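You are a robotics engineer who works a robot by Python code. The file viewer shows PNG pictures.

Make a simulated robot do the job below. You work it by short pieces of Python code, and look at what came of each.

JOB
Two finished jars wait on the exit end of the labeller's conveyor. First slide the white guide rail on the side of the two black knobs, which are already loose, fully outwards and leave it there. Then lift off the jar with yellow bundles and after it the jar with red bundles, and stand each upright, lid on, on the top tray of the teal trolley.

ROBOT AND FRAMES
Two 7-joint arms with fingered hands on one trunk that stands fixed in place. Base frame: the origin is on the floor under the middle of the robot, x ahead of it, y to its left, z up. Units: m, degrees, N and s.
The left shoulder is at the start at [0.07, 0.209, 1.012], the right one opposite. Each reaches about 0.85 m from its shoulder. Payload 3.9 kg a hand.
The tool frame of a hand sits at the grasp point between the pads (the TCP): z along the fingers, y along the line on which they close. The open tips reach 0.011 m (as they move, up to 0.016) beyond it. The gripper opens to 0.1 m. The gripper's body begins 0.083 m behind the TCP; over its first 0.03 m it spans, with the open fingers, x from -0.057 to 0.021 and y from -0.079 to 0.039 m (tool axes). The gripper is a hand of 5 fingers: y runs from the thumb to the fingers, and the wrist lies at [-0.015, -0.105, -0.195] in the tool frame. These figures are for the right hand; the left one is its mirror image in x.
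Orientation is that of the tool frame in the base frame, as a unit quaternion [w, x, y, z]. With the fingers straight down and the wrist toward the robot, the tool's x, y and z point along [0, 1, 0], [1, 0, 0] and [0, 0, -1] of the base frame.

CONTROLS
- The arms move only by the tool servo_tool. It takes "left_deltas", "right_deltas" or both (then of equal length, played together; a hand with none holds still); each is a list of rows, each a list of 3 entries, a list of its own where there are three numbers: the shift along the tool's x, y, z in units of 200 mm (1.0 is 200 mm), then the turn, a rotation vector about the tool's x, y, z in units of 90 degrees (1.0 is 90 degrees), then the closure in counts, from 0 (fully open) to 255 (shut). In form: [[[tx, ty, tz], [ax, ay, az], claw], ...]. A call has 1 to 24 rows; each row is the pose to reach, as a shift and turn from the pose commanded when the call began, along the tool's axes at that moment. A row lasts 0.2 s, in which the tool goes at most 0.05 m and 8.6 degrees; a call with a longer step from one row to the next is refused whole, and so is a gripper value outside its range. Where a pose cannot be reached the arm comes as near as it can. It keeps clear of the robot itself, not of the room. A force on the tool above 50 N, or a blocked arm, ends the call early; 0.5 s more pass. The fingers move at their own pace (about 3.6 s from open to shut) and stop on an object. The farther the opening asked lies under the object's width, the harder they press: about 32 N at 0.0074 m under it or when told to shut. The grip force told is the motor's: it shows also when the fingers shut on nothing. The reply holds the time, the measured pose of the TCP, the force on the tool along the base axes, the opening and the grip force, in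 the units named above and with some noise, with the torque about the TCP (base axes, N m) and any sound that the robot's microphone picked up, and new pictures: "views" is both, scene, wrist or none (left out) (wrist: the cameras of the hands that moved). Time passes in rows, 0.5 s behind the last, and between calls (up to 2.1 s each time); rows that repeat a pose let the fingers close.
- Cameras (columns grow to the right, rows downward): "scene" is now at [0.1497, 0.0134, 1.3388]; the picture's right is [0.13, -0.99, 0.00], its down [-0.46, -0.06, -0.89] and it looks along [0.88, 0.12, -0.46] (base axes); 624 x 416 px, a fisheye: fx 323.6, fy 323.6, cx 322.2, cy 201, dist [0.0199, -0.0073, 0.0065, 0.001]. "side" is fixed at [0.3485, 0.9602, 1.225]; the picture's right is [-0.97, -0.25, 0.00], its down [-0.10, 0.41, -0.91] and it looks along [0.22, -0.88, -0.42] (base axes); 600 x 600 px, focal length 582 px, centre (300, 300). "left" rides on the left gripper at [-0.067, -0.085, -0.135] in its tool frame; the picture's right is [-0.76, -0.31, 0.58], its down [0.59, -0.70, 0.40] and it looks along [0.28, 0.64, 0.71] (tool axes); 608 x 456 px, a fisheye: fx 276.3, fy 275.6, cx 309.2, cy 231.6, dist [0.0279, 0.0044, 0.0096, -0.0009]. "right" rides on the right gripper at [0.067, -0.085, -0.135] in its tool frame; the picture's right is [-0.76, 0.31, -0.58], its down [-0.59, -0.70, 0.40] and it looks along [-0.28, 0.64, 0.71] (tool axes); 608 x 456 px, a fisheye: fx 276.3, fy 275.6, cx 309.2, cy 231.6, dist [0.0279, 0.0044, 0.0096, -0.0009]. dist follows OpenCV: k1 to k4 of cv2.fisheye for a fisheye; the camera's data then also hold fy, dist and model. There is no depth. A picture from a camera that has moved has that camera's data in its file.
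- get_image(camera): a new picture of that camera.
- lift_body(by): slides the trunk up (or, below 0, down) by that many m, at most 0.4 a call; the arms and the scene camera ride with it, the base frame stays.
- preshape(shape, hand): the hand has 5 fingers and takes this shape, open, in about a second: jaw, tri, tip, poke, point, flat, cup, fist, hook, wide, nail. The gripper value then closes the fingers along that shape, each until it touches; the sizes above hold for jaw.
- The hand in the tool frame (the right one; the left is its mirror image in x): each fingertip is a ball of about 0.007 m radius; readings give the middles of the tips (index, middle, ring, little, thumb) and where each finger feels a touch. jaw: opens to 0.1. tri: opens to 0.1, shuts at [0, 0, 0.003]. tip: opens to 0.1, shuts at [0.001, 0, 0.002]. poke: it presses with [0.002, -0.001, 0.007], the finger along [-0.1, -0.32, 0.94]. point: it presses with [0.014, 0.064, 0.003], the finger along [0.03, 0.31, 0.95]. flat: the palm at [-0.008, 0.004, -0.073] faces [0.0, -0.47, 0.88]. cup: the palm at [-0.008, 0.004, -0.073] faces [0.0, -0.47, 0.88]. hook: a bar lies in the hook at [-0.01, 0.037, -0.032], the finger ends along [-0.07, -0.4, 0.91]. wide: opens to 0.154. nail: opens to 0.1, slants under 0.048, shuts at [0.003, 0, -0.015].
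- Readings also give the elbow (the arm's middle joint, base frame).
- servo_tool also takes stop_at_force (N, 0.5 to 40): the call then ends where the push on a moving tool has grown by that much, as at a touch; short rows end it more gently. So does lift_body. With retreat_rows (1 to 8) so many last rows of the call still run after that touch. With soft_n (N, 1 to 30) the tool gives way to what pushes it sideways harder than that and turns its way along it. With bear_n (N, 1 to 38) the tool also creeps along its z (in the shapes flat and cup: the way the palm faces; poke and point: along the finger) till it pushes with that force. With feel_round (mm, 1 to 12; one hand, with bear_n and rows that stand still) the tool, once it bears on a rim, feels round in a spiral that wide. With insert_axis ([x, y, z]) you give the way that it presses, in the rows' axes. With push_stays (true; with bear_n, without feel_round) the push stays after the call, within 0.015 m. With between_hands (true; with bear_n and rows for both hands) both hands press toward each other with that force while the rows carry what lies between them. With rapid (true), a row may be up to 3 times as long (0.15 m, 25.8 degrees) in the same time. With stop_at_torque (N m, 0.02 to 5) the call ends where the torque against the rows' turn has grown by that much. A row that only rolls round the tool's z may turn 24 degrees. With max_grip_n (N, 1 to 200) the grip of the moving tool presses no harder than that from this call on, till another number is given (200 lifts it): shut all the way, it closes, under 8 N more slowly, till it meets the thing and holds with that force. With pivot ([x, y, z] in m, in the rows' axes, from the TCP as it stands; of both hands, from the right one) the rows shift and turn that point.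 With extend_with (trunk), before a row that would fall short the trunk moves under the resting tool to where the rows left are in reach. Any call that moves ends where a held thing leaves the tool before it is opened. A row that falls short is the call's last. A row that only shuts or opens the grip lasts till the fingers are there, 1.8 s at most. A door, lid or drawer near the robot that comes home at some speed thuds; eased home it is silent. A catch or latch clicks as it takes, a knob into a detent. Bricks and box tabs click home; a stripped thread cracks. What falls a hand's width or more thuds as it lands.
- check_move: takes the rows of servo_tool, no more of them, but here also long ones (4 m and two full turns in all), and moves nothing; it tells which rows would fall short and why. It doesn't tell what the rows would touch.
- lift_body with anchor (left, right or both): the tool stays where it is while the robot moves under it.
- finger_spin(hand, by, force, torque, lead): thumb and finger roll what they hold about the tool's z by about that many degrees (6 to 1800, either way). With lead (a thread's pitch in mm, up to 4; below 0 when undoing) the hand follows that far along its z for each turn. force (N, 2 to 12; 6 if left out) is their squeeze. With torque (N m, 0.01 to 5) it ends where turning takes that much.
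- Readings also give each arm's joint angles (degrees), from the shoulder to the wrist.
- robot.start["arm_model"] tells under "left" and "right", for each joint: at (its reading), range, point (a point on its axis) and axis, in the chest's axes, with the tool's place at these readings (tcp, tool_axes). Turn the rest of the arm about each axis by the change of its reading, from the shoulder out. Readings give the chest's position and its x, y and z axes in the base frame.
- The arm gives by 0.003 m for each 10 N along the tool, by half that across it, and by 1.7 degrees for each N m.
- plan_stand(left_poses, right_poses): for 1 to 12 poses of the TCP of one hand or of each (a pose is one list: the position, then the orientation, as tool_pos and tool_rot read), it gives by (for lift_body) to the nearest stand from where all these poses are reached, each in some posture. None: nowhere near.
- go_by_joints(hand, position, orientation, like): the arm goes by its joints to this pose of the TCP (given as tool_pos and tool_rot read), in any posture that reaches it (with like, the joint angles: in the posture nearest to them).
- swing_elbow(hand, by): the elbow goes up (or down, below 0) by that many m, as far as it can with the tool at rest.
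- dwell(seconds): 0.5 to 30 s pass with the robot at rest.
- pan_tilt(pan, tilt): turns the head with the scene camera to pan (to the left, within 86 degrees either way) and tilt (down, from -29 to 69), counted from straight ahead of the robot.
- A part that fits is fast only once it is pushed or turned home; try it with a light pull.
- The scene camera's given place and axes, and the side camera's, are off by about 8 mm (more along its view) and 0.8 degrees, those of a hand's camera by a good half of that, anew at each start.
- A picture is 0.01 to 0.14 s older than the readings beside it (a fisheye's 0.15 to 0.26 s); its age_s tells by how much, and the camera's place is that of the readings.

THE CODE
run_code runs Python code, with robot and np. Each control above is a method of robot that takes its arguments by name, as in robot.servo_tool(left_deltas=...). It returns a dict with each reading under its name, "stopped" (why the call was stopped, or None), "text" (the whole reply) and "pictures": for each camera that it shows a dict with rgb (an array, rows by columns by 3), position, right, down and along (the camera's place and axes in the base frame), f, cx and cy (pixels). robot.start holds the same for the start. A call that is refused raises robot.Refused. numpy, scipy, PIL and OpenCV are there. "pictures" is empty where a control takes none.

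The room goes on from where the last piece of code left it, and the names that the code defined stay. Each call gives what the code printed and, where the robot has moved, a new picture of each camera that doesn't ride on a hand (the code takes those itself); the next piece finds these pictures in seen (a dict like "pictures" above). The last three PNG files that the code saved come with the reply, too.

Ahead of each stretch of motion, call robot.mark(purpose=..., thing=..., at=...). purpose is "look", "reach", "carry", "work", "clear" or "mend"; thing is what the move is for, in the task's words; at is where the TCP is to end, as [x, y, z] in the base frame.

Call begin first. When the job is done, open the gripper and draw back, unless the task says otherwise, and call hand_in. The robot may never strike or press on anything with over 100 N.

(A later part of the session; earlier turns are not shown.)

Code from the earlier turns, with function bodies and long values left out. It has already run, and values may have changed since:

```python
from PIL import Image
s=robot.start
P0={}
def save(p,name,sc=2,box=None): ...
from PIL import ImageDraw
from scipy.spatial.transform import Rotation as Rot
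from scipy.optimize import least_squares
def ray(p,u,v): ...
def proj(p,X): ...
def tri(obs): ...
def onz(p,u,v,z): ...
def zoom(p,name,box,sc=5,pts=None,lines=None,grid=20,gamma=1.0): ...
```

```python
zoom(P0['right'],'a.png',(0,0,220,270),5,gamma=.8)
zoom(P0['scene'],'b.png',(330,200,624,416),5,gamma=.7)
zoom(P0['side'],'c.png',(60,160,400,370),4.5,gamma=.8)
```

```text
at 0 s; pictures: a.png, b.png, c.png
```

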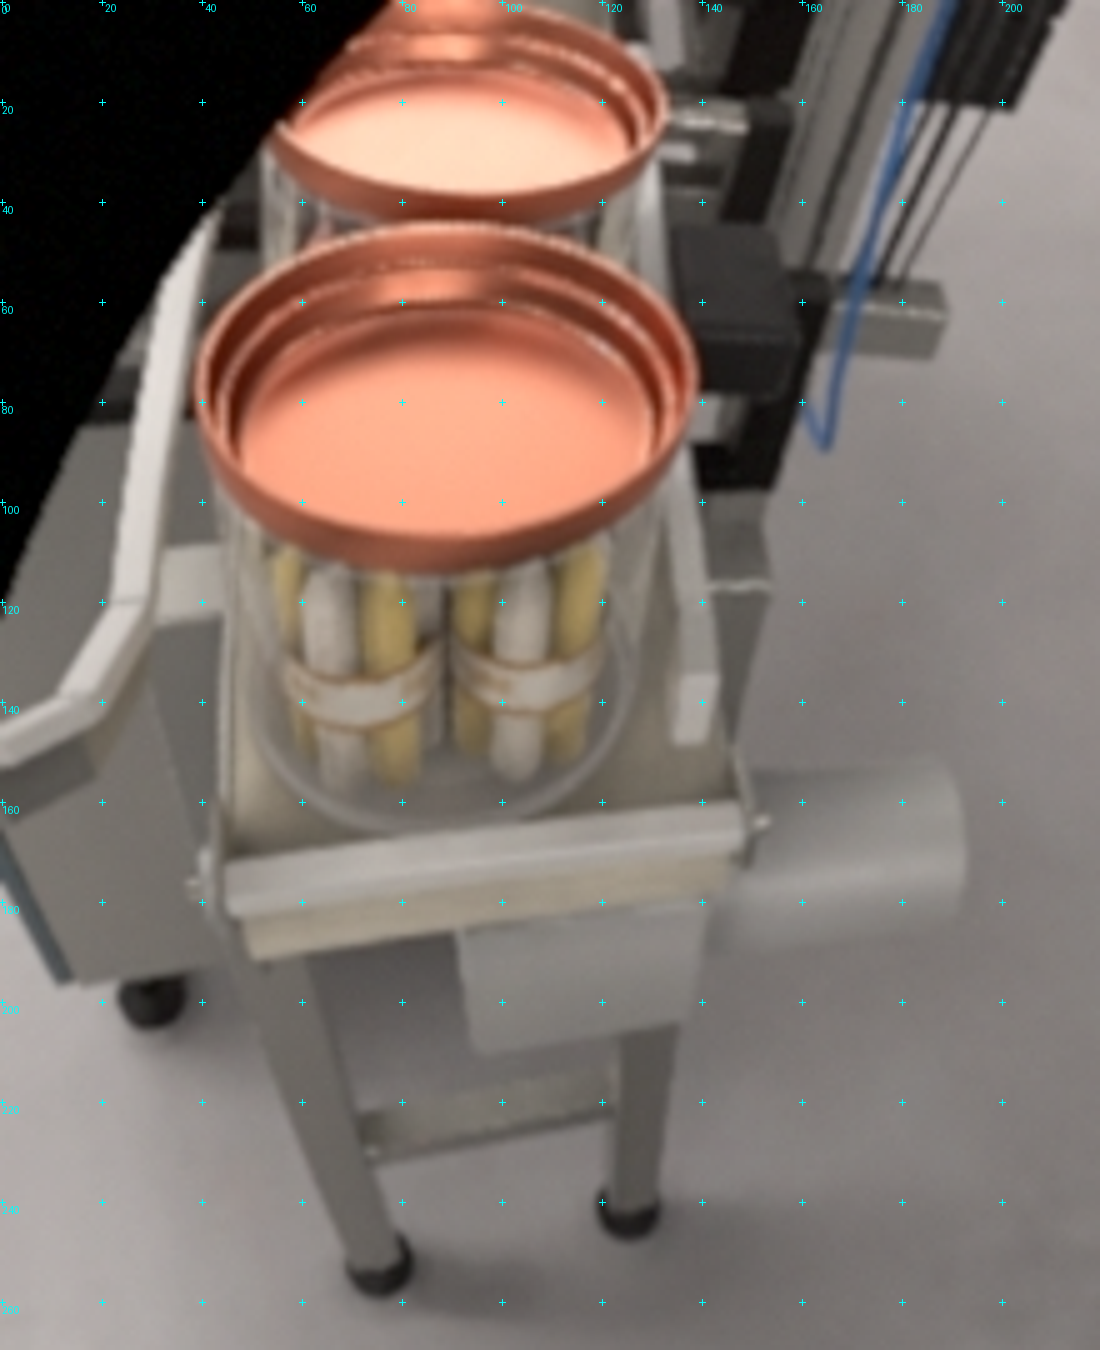

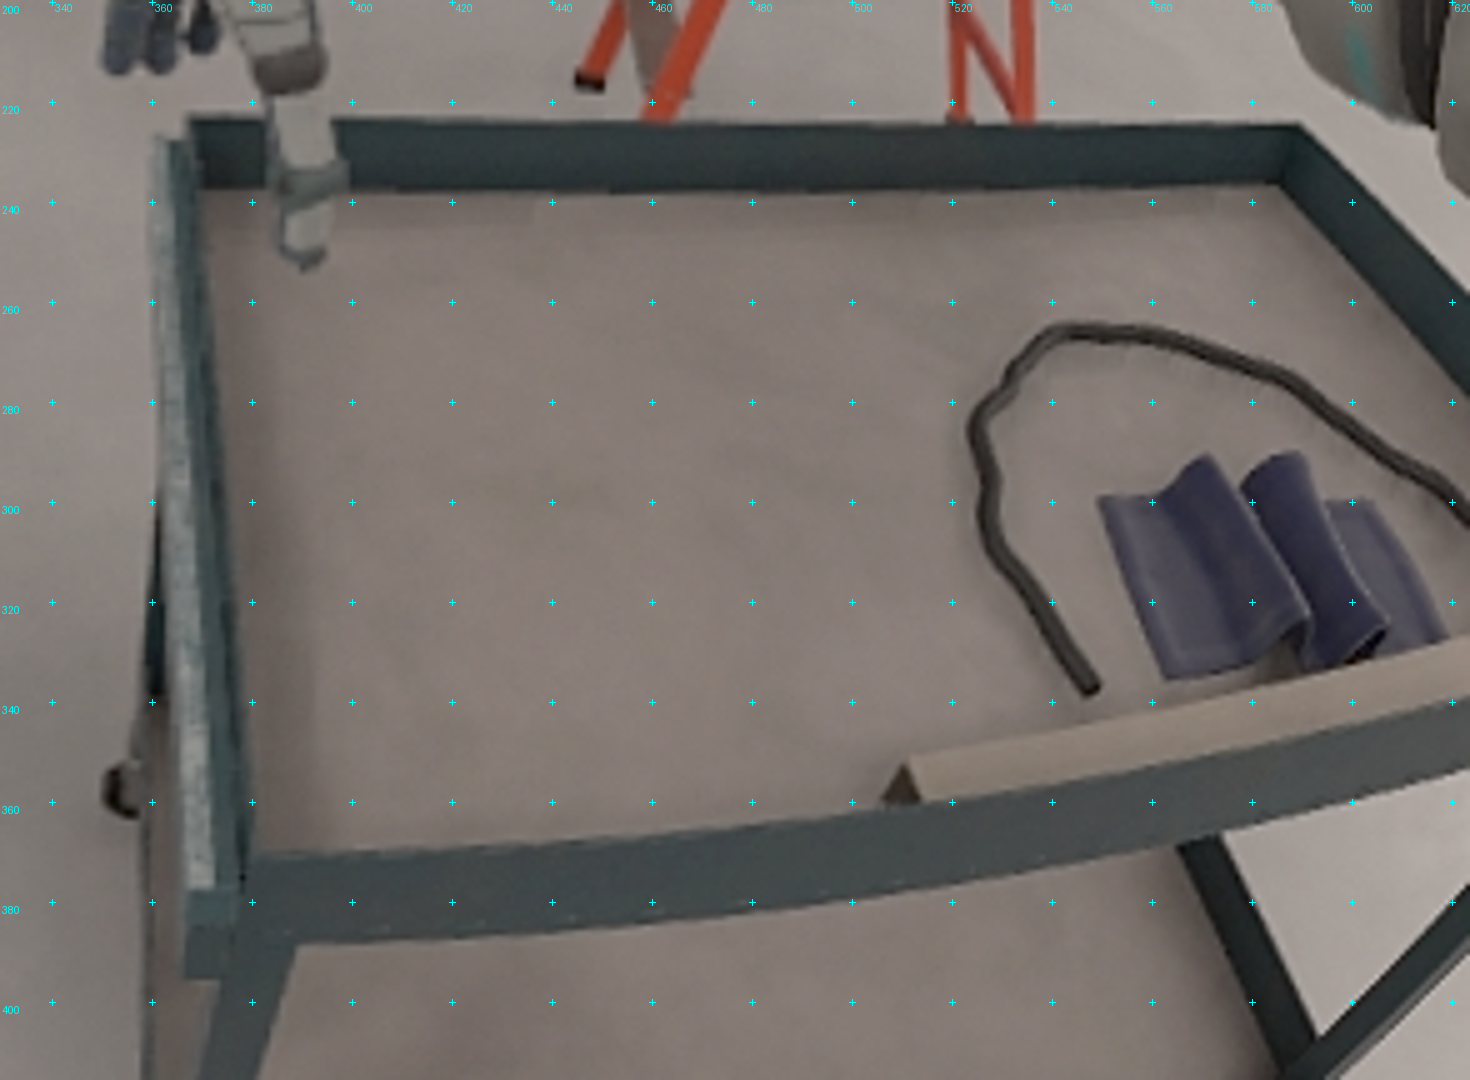

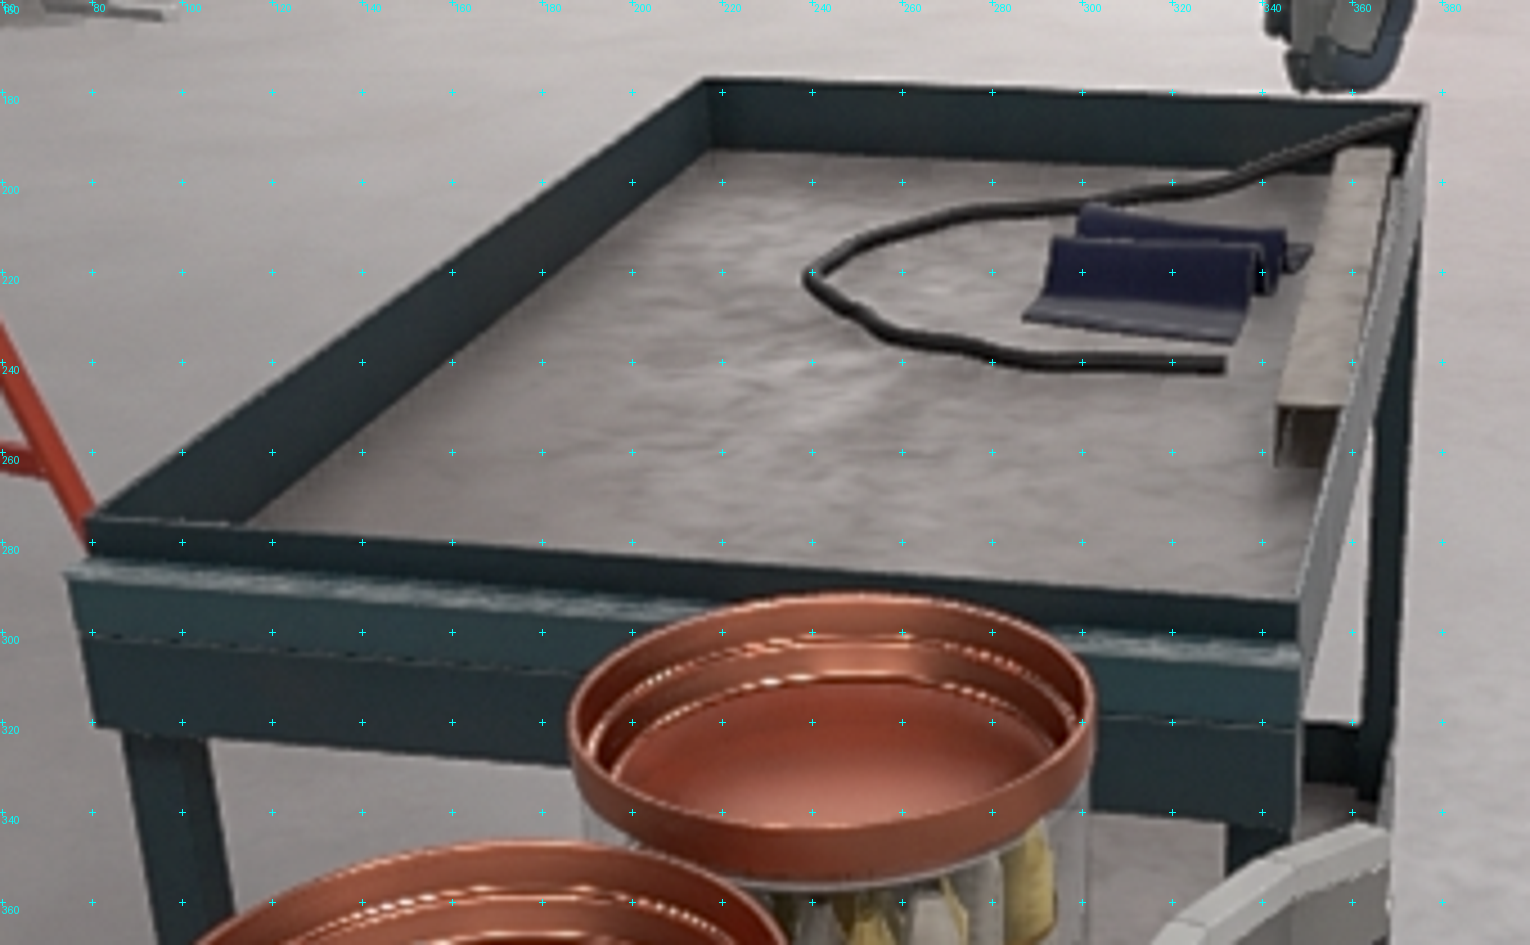

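```python
def Z(cam,box,sc): return lambda x,y:(cam,box[0]+x/sc-.5,box[1]+y/sc-.5)
La=Z('left',(250,130),5);Sb=Z('scene',(20,220),5.5);Dc=Z('side',(0,270),3.5)
Ra=Z('right',(0,0),5);St=Z('scene',(330,200),5);Dt=Z('side',(60,160),4.5)
L2=Z('left',(0,0),2);R2=Z('right',(0,0),2);S25=Z('scene',(0,0),2.5)
pts={
'j1':[La(523,627),Dc(815,738)],
'j2':[La(1177,634),Sb(832,626),Dc(1135,335),Ra(127,603)],
'j3':[La(1297,672),Sb(888,680),Dc(1200,284),Ra(70,703)],
'tip':[La(1358,742),Sb(886,752),Dc(1278,259)],
'start':[La(100,587),Sb(222,277)],
'knob1':[La(320,785),Sb(245,430),Dc(998,735)],
'rod1end':[La(425,890),Sb(290,592),Dc(1100,1025)],
'rod1rail':[Sb(430,470),Dc(757,902)],
'rod2end':[La(173,822),Sb(167,470)],
'legA':[La(836,772),Sb(650,717)],
'legB':[La(932,778),Sb(710,755)],
'bolt':[La(895,800),Sb(697,777),Dc(1073,862)],
'axle':[La(1270,716),Sb(983,803),Dc(1152,517),Ra(195,885)],
'farend':[La(1297,127),Sb(1184,355),Ra(698,677)],
'foot':[La(1072,960),Ra(380,1268),S25(615,1032)],
'T_fl':[St(190,120),Dt(88,517),L2(1096,68)],
'T_nl':[St(250,857),Dt(1298,602),R2(318,768)],
'T_fr':[St(1298,125),Dt(705,78),R2(976,875)],
'T_fr_b':[St(1280,184),Dt(712,150)],
'cord':[St(1092,690),Dt(1225,365)],
'cloth1':[St(1098,497),Dt(1024,318)],
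'cloth2':[St(1167,680),Dt(1234,343)],
'ang':[St(907,764),Dt(1279,405)],
'corner':[S25(497,288),L2(505,82),R2(715,58)],
}
circ={
'Y':[La(848,275),La(880,175),La(960,100),La(1100,63),La(1230,105),La(1300,195),La(1313,280),La(1270,385),La(1180,450),La(1070,470),La(960,445),La(880,370),
 Dc(654,180),Dc(700,120),Dc(790,85),Dc(880,76),Dc(980,93),Dc(1050,135),Dc(1058,180),Dc(990,235),Dc(860,260),Dc(740,245),Dc(675,212),
 Ra(197,380),Ra(240,295),Ra(330,242),Ra(450,222),Ra(580,248),Ra(670,315),Ra(695,380),Ra(650,465),Ra(550,520),Ra(430,538),Ra(300,510),Ra(220,445),
 Sb(718,360),Sb(760,280),Sb(850,228),Sb(950,211),Sb(1040,238),Sb(1074,300),Sb(1030,388),Sb(940,440),Sb(840,455),Sb(750,425)],
'R':[La(411,350),La(445,245),La(530,165),La(640,130),La(740,158),La(790,240),La(770,350),La(690,440),La(570,490),La(460,460),
 Dc(315,435),Dc(360,360),Dc(470,295),Dc(620,268),Dc(750,290),Dc(820,350),Dc(815,425),Dc(720,500),Dc(540,542),Dc(400,520),Dc(330,478),
 Sb(463,270),Sb(500,200),Sb(580,148),Sb(670,127),Sb(745,148),Sb(768,200),Sb(720,280),Sb(630,325),Sb(530,330),
 Ra(290,140),Ra(380,185),Ra(480,196),Ra(590,175),Ra(665,105),Ra(630,48),Ra(560,12)]}
cams=['scene','side','left','right']
def adj(p,d):
    q=dict(p);R=Rot.from_rotvec(d[3:]).as_matrix()
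    q['position']=p['position']+d[:3]
    for k in('right','down','along'): q[k]=R@p[k]
    return q
names=list(pts)
X0=[tri([(P0[c],u,v) for c,u,v in pts[n]]) for n in names]
for n,x in zip(names,X0): print(n,x)
def unpack(x):
    C={c:adj(P0[c],x[6*i:6*i+6]) for i,c in enumerate(cams)}
    return C,x[24:24+3*len(names)].reshape(-1,3),x[-6:]
def res(x):
    C,X,J=unpack(x);r=[]
    for i,c in enumerate(cams):
        k=1 if i<2 else .55
        r+=list(x[6*i:6*i+3]/(.006*k))+list(x[6*i+3:6*i+6]/(np.radians(.55)*k))
    for n,Xi in zip(names,X):
        for c,u,v in pts[n]: r+=list((proj(C[c],Xi)[0]-[u,v])/.8)
    for j,n in enumerate('YR'):
        for c,u,v in circ[n]:
            q=onz(C[c],u,v,J[4]); r.append((np.hypot(*(q[:2]-J[2*j:2*j+2]))-J[5])/.001)
    return np.array(r)
x0=np.r_[np.zeros(24),np.concatenate([x[0] for x in X0]),.5,.3,.52,.43,.95,.06]
sol=least_squares(res,x0,loss='soft_l1')
C,X,J=unpack(sol.x)
print(sol.x[:24].reshape(4,6),J,np.std(sol.fun))
W=dict(zip(names,X))
for n in names: print(n,W[n],[np.round(proj(C[c],W[n])[0]-[u,v],1) for c,u,v in pts[n]])
```

```text
j1 (array([0.5104, 0.5784, 0.8551]), [array([0.1, 0.7]), array([-1.2, -0.6])])
j2 (array([0.4718, 0.3596, 0.8565]), [array([1. , 0.1]), array([-3.5,  1.1]), array([ 0. , -2.5]), array([4. , 1.9])])
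j3 (array([0.4537, 0.326 , 0.8596]), [array([ 1.7, -0.1]), array([-3.5,  1. ]), array([ 1.1, -1.6]), array([4.8, 1.1])])
tip (array([0.4302, 0.3108, 0.86  ]), [array([2.8, 0.2]), array([-1.4, -1. ]), array([-0.9,  1.8])])
start (array([0.5612, 0.7858, 0.8616]), [array([ 0.3, -0.6]), array([-0.4,  0.3])])
knob1 (array([0.4472, 0.6213, 0.9063]), [array([ 1.7, -1.6]), array([-1.5,  0.1]), array([0.2, 0.7])])
rod1end (array([0.4255, 0.6255, 0.8294]), [array([ 1.4, -0.6]), array([-1.8,  0.9]), array([-3.8, -1.5])])
rod1rail (array([0.5163, 0.6073, 0.8255]), [array([-0.1,  0.3]), array([-0.7, -0.5])])
rod2end (array([0.461 , 0.7514, 0.8298]), [array([ 1.2, -1.5]), array([-1.4,  0.4])])
legA (array([0.481 , 0.4964, 0.7383]), [array([ 0.5, -1.2]), array([-0.7,  0.7])])
legB (array([0.4732, 0.4586, 0.7375]), [array([ 0.3, -0.9]), array([-0.5,  0.5])])
bolt (array([0.4687, 0.4741, 0.7204]), [array([ 1.9, -0.1]), array([-1.7,  0.5]), array([-2.8, -0.2])])
axle (array([0.4708, 0.3285, 0.7575]), [array([ 1.1, -0.3]), array([-4.3,  1.4]), array([-0.5, -2.4]), array([3.7, 2.1])])
farend (array([0.6279, 0.2781, 0.8672]), [array([ 3.4, -0.2]), array([-4.2,  1.1]), array([4.5, 0.4])])
foot (array([0.4925, 0.3594, 0.3763]), [array([ 24.7, -19.8]), array([ 0.1, -9.8]), array([-22.5,  13.9])])
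T_fl (array([ 1.0782, -0.012 ,  0.769 ]), [array([-1. ,  1.7]), array([-3.3, -2.6]), array([1.9, 0.3])])
T_nl (array([ 0.5111, -0.0433,  0.7731]), [array([-4.3,  2.7]), array([-0.4, -1.7]), array([4.9, 2.7])])
T_fr (array([ 1.1504, -0.9512,  0.7627]), [array([-1.5,  3.6]), array([-2.3, -2.3]), array([1.9, 1.5])])
T_fr_b (array([ 1.1534, -0.9671,  0.7051]), [array([-0.3,  3.2]), array([-2. , -3.4])])
cord (array([ 0.6411, -0.5145,  0.7118]), [array([-0.3,  2.6]), array([-1.8, -1.8])])
cloth1 (array([ 0.787 , -0.583 ,  0.7107]), [array([-0.3,  3.2]), array([-2.1, -2.6])])
cloth2 (array([ 0.647 , -0.5713,  0.7069]), [array([-0.3,  2.6]), array([-1.8, -1.9])])
ang (array([ 0.5813, -0.368 ,  0.7417]), [array([-0.3,  2.3]), array([-1.7, -1.5])])
corner (array([4.8337, 2.6951, 0.3093]), [array([-1. ,  0.5]), array([0.7, 0.2]), array([ 1.1, -0.2])])
[[ 0.0013  0.0068 -0.0027  0.0058  0.011  -0.0003]
 [-0.0051 -0.0011  0.0038  0.0015 -0.0029  0.003 ]
 [-0.0008 -0.0013  0.0024 -0.0036  0.0072 -0.0005]
 [ 0.0018  0.0002 -0.0029 -0.0076  0.0009 -0.0041]] [0.5671 0.3654 0.595  0.5216 0.9152 0.0697] 3.970814570599403
j1 [0.5076 0.5756 0.8558] [array([0. , 0.1]), array([-0.1, -0. ])]
j2 [0.4696 0.3586 0.8558] [array([-0.3, -0.2]), array([0.8, 0.4]), array([ 0.1, -0. ]), array([-0.1, -0.3])]
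j3 [0.4513 0.3252 0.8596] [array([ 0.1, -0.4]), array([0.8, 0.2]), array([1.4, 0.4]), array([ 0.2, -1.2])]
tip [0.4262 0.3126 0.8668] [array([-0. ,  0.1]), array([ 0.4, -3.4]), array([0.5, 0.3])]
start [0.5495 0.7729 0.8716] [array([-0.2,  0.4]), array([ 0.6, -0.3])]
knob1 [0.444  0.6201 0.9097] [array([ 0. , -1.9]), array([ 0.2, -0.9]), array([0.6, 0.3])]
rod1end [0.4197 0.6248 0.8319] [array([-0.1,  0.3]), array([-0.3,  1.2]), array([-0.4, -0.2])]
rod1rail [0.5116 0.6094 0.8312] [array([ 0.4, -1.5]), array([0.2, 0.2])]
rod2end [0.4521 0.7426 0.8393] [array([ 0.2, -0.3]), array([-0.4,  0.1])]
legA [0.47   0.4914 0.7521] [array([-0.1,  0.4]), array([ 0.4, -0.3])]
legB [0.4624 0.4544 0.7516] [array([-0.2,  0.7]), array([ 0.7, -0.6])]
bolt [0.4631 0.4744 0.7248] [array([-0.2,  0.3]), array([ 0.4, -0.3]), array([ 0., -0.])]
axle [0.4681 0.328  0.757 ] [array([-0.6, -0.8]), array([-0. ,  0.7]), array([ 0.1, -0.2]), array([-0.1,  0.2])]
farend [0.6272 0.2791 0.8617] [array([0.8, 1.2]), array([-0.2,  0.3]), array([ 1.7, -0.9])]
foot [0.4819 0.4582 0.0223] [array([ 0.9, -1.7]), array([ 0.3, -0.2]), array([-21.9,  42.1])]
T_fl [ 1.0669 -0.0056  0.7709] [array([ 0.3, -1. ]), array([ 0. , -0.1]), array([-0.1,  1.1])]
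T_nl [ 0.5086 -0.0396  0.774 ] [array([-0.6, -0.1]), array([0.1, 0.1]), array([0.2, 0.3])]
T_fr [ 1.1407 -0.9378  0.7631] [array([0. , 0.1]), array([-0.4, -0.6]), array([-0.7,  0.2])]
T_fr_b [ 1.1417 -0.9465  0.7029] [array([-0. ,  0.5]), array([-0.2, -0.3])]
cord [ 0.6331 -0.4967  0.7153] [array([ 0. , -0.2]), array([0.1, 0.1])]
cloth1 [ 0.7777 -0.5651  0.7127] [array([-0. ,  0.4]), array([-0.2, -0.3])]
cloth2 [ 0.6389 -0.5526  0.7104] [array([ 0. , -0.1]), array([0.1, 0.1])]
ang [ 0.5739 -0.3524  0.7457] [array([ 0. , -0.4]), array([0.3, 0.3])]
corner [5.0832 2.8311 0.2195] [array([0.2, 0. ]), array([0.1, 0.3]), array([ 0.1, -0.2])]
at 0 s; pictures: none, as the robot has not moved
```

```python
pts['foot']=pts['foot'][:2]; pts['tip']=[pts['tip'][0],pts['tip'][2]]
sol=least_squares(res,sol.x,loss='soft_l1')
C,X,J=unpack(sol.x);W=dict(zip(names,X));CAL=dict(zip(cams,sol.x[:24].reshape(4,6)))
print(CAL,J,np.std(sol.fun))
for n in names: print(n,W[n])
a=W['j1']-W['j2'];a[2]=0;a/=np.linalg.norm(a);print('along',a,np.degrees(np.arctan2(a[0],a[1])))
b=J[2:4]-J[:2];print(np.degrees(np.arctan2(b[0],b[1])),np.linalg.norm(b))
# bottom circles
bot={'Y':[La(1303,440),La(1280,540),La(1210,602),La(1020,600),La(960,545),Ra(255,740),Ra(310,805),Ra(400,830),Ra(540,808),Ra(620,730),Ra(638,670),Sb(900,678),Sb(980,688),Sb(1070,645),Sb(1125,560),Dc(860,598)],
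'R':[La(885,440),La(860,540),La(790,600),La(620,600),La(860,370),Dc(420,880),Dc(480,915),Dc(570,932)]}
def rb(x): return [np.hypot(*(onz(C[c],u,v,x[0])[:2]-J[2*j:2*j+2]))-x[1] for j,n in enumerate('YR') for c,u,v in bot[n]]
sb=least_squares(rb,[.78,.067]);print(sb.x,sb.fun)
A=a;N=np.array([A[1],-A[0],0]);O=np.array([J[0],J[1],0]);UP=np.array([0,0,1.])
def cf(X): X=np.asarray(X)-O;return np.array([X@N,X@A,X[...,2]]).T
def fc(n,a,z): return O+n*N+a*A+z*UP
for n in names[:14]: print(n,cf(W[n]))
print('red',cf([J[2],J[3],0]))
def q(o,z): return cf(onz(C[o[0]],o[1],o[2],z))
print('near rail edges',q(La(850,612),.856),q(La(850,655),.856),q(Dc(800,733),.856),q(Dc(831,741),.856),q(Ra(110,600),.856),q(Ra(143,603),.856))
print('far rail',q(Dc(193,680),.856),q(Dc(218,686),.856),q(Ra(682,677),.856),q(Ra(716,677),.856),q(La(380,255),.856),q(La(380,272),.856))
def circle(c,r,z): t=np.linspace(0,2*np.pi,60);return np.c_[c[0]+r*np.cos(t),c[1]+r*np.sin(t),np.full(60,z)]
Ls=[circle(J[2*j:2*j+2],r,z) for j in (0,1) for r,z in [(J[5],J[4]),(J[5],J[4]-.017),(sb.x[1],sb.x[0])]]
zoom(C['left'],'a.png',(250,130,540,330),5,gamma=.8,lines=Ls)
zoom(C['right'],'b.png',(0,0,220,270),5,gamma=.8,lines=Ls)
zoom(C['side'],'c.png',(0,270,400,600),3.5,gamma=.8,lines=Ls)
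```

```text
{'scene': array([-0.0003,  0.0078, -0.0034,  0.005 ,  0.0083, -0.001 ]), 'side': array([-0.0051, -0.0008,  0.0035,  0.0009, -0.003 ,  0.0032]), 'left': array([-0.0003, -0.002 ,  0.0023, -0.0012,  0.008 ,  0.    ]), 'right': array([ 0.0018,  0.0005, -0.0023, -0.0082,  0.0013, -0.0042])} [0.5671 0.3657 0.5951 0.5219 0.9152 0.0697] 0.8053375293820796
j1 [0.5076 0.5761 0.8559]
j2 [0.4696 0.359  0.8559]
j3 [0.4512 0.3255 0.8597]
tip [0.4267 0.313  0.8672]
start [0.5511 0.7763 0.8695]
knob1 [0.444  0.6206 0.9097]
rod1end [0.4198 0.6252 0.832 ]
rod1rail [0.5117 0.6096 0.831 ]
rod2end [0.4528 0.7452 0.8375]
legA [0.4704 0.4922 0.7513]
legB [0.4628 0.4551 0.7508]
bolt [0.4631 0.4748 0.725 ]
axle [0.4682 0.3284 0.7571]
farend [0.6274 0.2796 0.8616]
foot [ 0.4788  0.4675 -0.0047]
T_fl [ 1.0671 -0.0052  0.771 ]
T_nl [ 0.5085 -0.0395  0.7742]
T_fr [ 1.1424 -0.9406  0.7635]
T_fr_b [ 1.1436 -0.9495  0.7031]
cord [ 0.6335 -0.4973  0.7155]
cloth1 [ 0.7784 -0.5661  0.7129]
cloth2 [ 0.6394 -0.5533  0.7105]
ang [ 0.5742 -0.3526  0.7459]
corner [5.1841 2.8877 0.2011]
along [0.1727 0.985  0.    ] 9.943625323190716
10.13898522557029 0.15869071093453724
[0.7836 0.0682] [-0.0002  0.0008 -0.0001  0.0003  0.0018  0.0006  0.     -0.0025 -0.001
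 -0.0008  0.0013 -0.0022 -0.0003 -0.0037 -0.0044  0.0023 -0.0007  0.0011
 -0.0002  0.0016 -0.0008  0.0024  0.0021  0.0026]
j1 [-0.0949  0.1969  0.8559]
j2 [-0.0949 -0.0235  0.8559]
j3 [-0.1072 -0.0596  0.8597]
tip [-0.1292 -0.0762  0.8672]
start [-0.0867  0.4016  0.8695]
knob1 [-0.1653  0.2297  0.9097]
rod1end [-0.1899  0.2301  0.832 ]
rod1rail [-0.0968  0.2307  0.831 ]
rod2end [-0.1781  0.354   0.8375]
legA [-0.1171  0.1079  0.7513]
legB [-0.1182  0.07    0.7508]
bolt [-0.1212  0.0895  0.725 ]
axle [-0.091  -0.0539  0.7571]
farend [ 0.0742 -0.0745  0.8616]
red [0.0005 0.1587 0.    ]
near rail edges [-0.0881  0.079   0.856 ] [-0.1024  0.0775  0.856 ] [-0.0905  0.197   0.856 ] [-0.0994  0.1962  0.856 ] [-0.0999 -0.0224  0.856 ] [-0.0901 -0.025   0.856 ]
far rail [0.0702 0.2468 0.856 ] [0.0622 0.2459 0.856 ] [ 0.0679 -0.071   0.856 ] [ 0.0783 -0.0717  0.856 ] [0.0765 0.3002 0.856 ] [0.0672 0.298  0.856 ]
at 0 s; pictures: a.png, b.png, c.png
```

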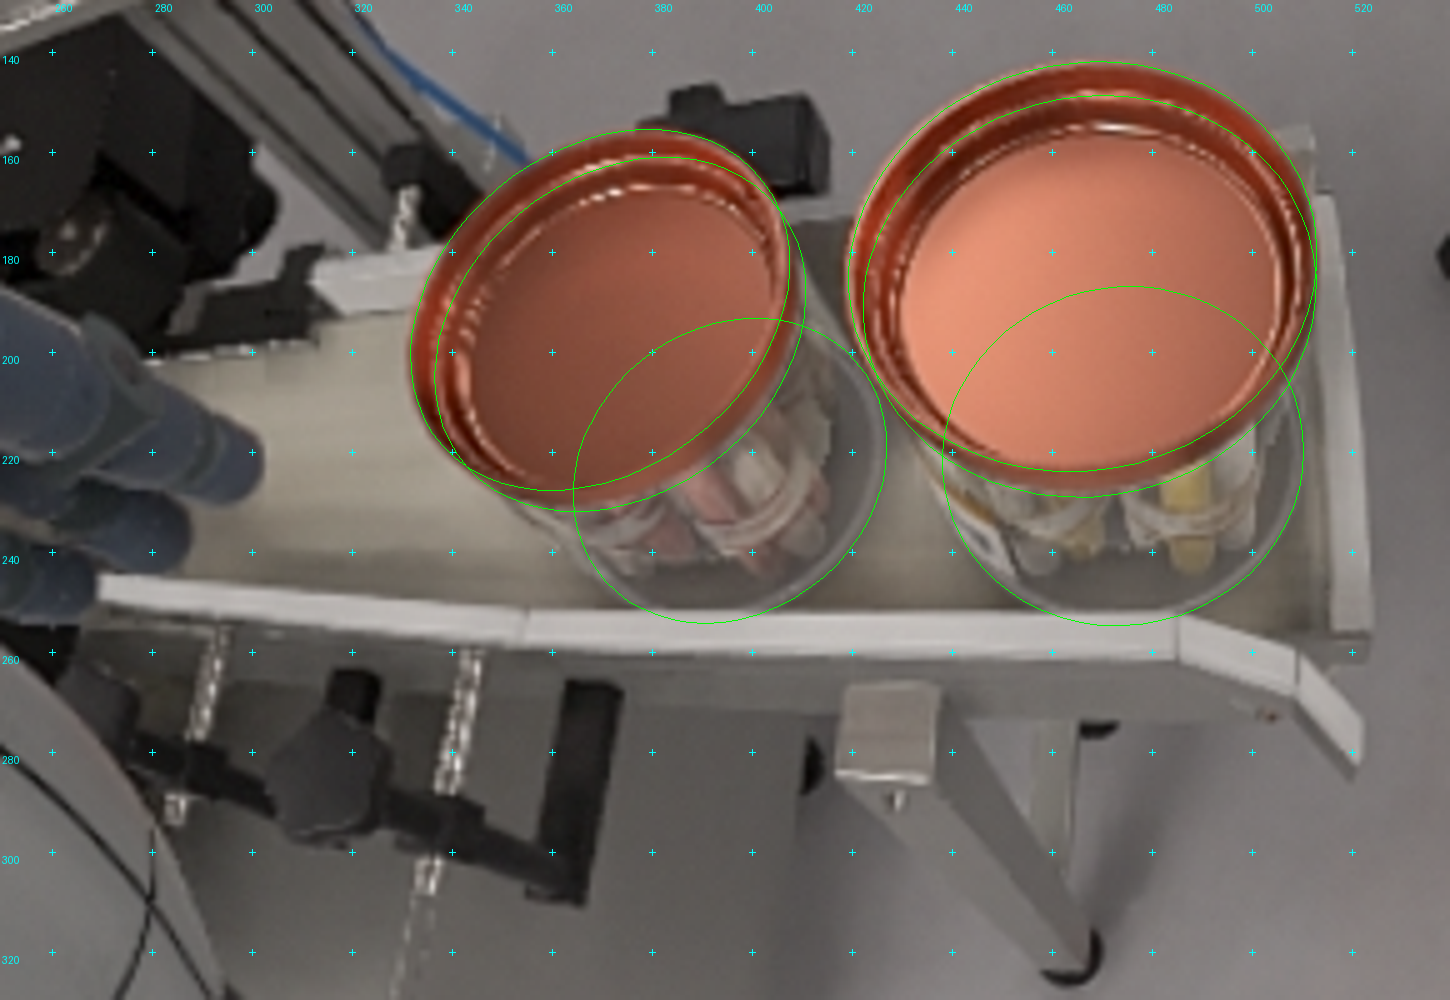

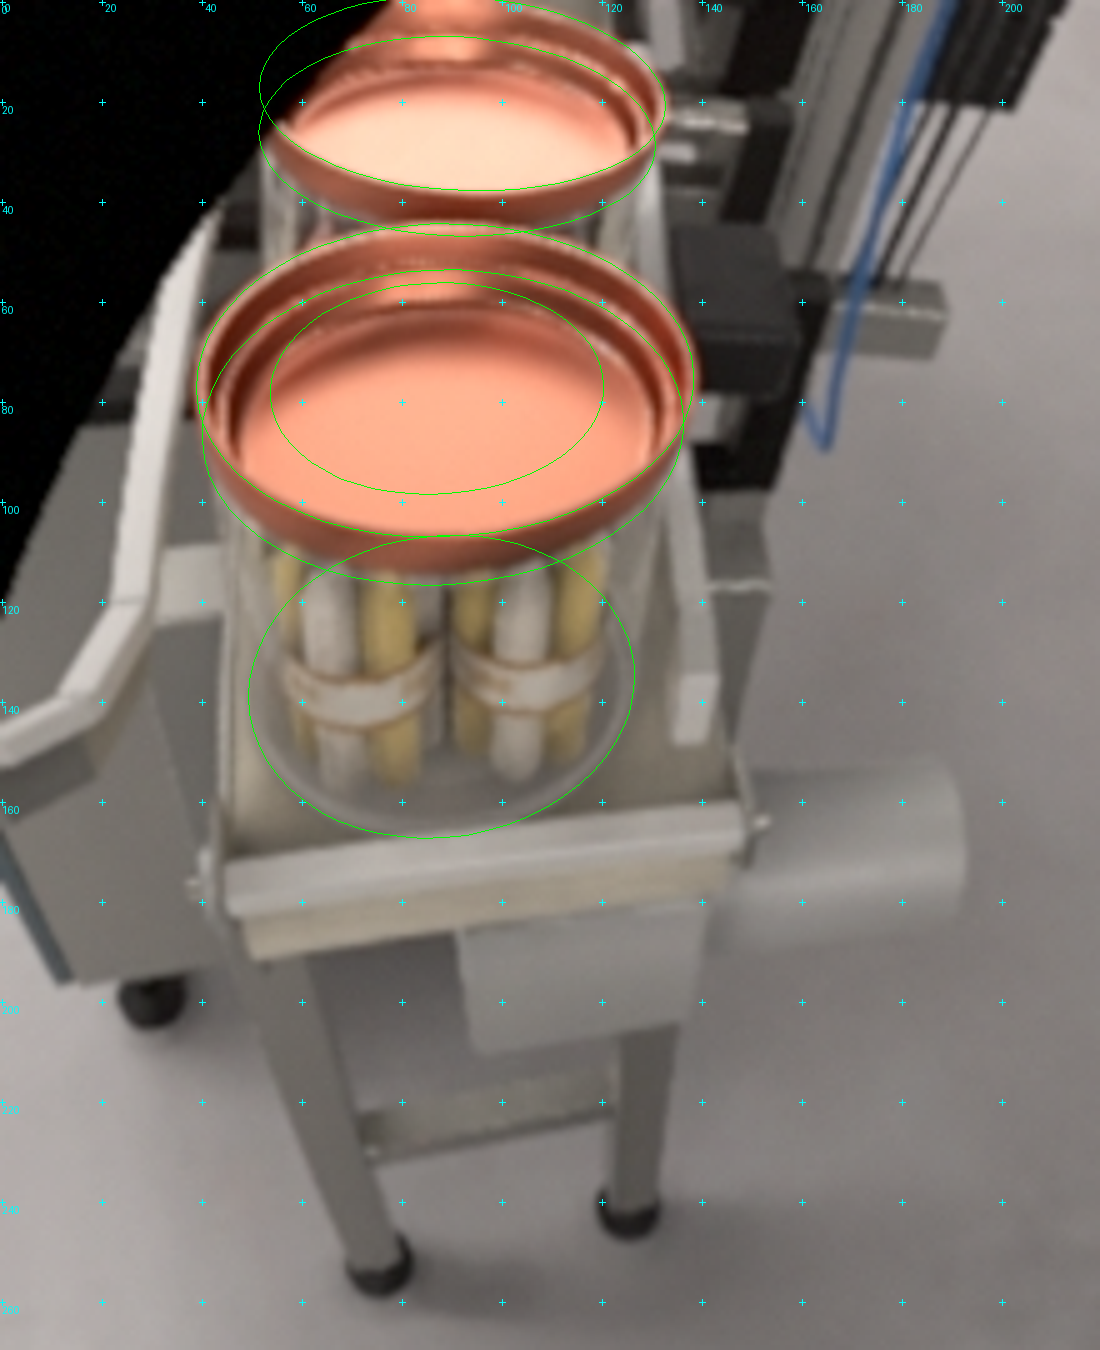

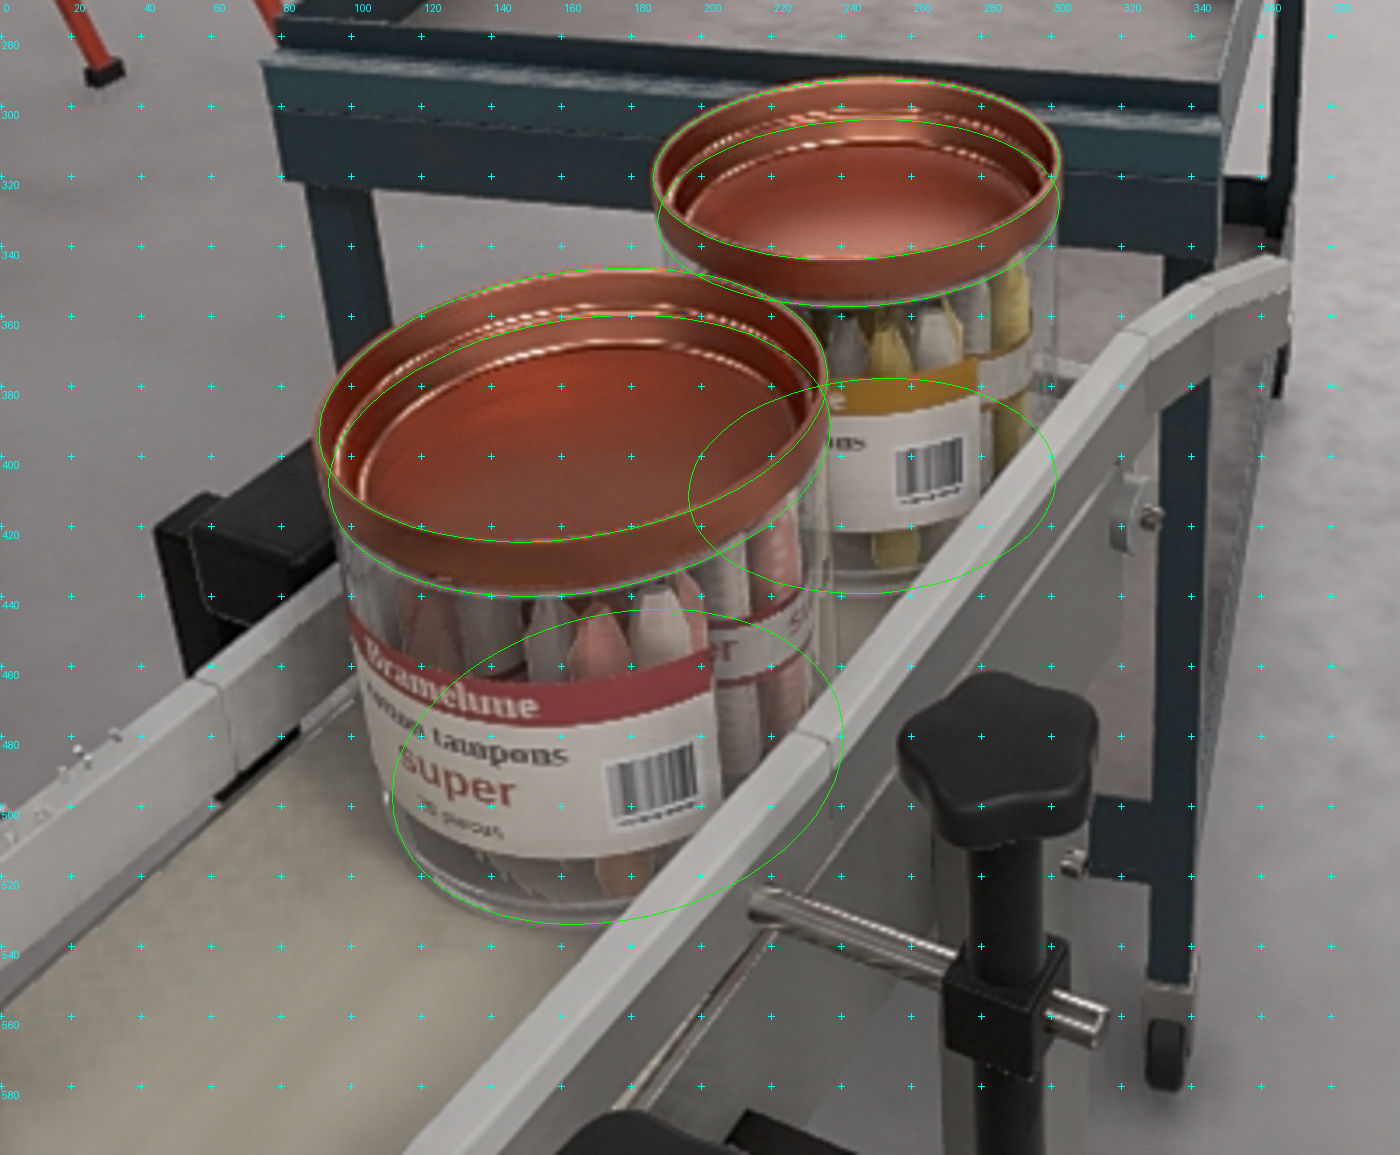

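```python
robot.mark(purpose="look",thing="white guide rail and its two black knobs",at=list(robot.start['left_tool_pos']))
r=robot.pan_tilt(pan=42,tilt=36)
print(r['text'])
S1=r['pictures']['scene']
save(S1,'a.png',2.4)
zoom(S1,'b.png',(130,110,400,330),5,gamma=.65)
```

```text
t: 1.4
left_tool_pos: [0.3788, 0.4643, 1.1279]
left_tool_rot: [0.0, 0.513, 0.858, 0.0]
left_contact_force: [0.2, 0.8, 0.5]
left_moment: [-0.02, 0.02, -0.02]
left_width: 0.0998
left_grasp_force: 0.1
left_shape: jaw
left_fingertips: [[-0.0064, 0.0549, -0.0007], [0.0107, 0.0568, 0.0043], [0.0276, 0.0581, 0.0004], [0.0428, 0.0544, -0.0205], [0.0004, -0.0578, 0.0026]]
left_joint angles: [169.6, 87.1, 65.9, 103.8, 15.8, 153.2, 149.6]
left_elbow: [0.0882, 0.4949, 1.0497]
right_tool_pos: [0.5992, -0.0009, 1.0557]
right_tool_rot: [0.0, 0.514, 0.858, 0.0]
right_contact_force: [-0.2, -0.4, -0.2]
right_moment: [0.0, 0.01, 0.02]
right_width: 0.0999
right_grasp_force: 0.1
right_shape: jaw
right_fingertips: [[0.0066, 0.0548, 0.0002], [-0.0116, 0.0567, 0.0048], [-0.0281, 0.0569, -0.0006], [-0.0428, 0.0533, -0.0209], [0.0004, -0.0578, 0.0028]]
right_joint angles: [158.5, -1.0, 23.2, 78.0, 10.7, -52.5, 6.8]
right_elbow: [0.2003, -0.1924, 1.2701]
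trunk travel left (down, up): [-0.653, 0.187]
chest position: [-0.0009, 0.0004, 1.0109]
chest axes: [[1.0, 0.0, 0.0], [0.0, 1.0, 0.0], [0.0, 0.0, 1.0]]
head pan, tilt: [41.9, 36.1]
at 1 s; pictures: scene, side, a.png, b.png
```

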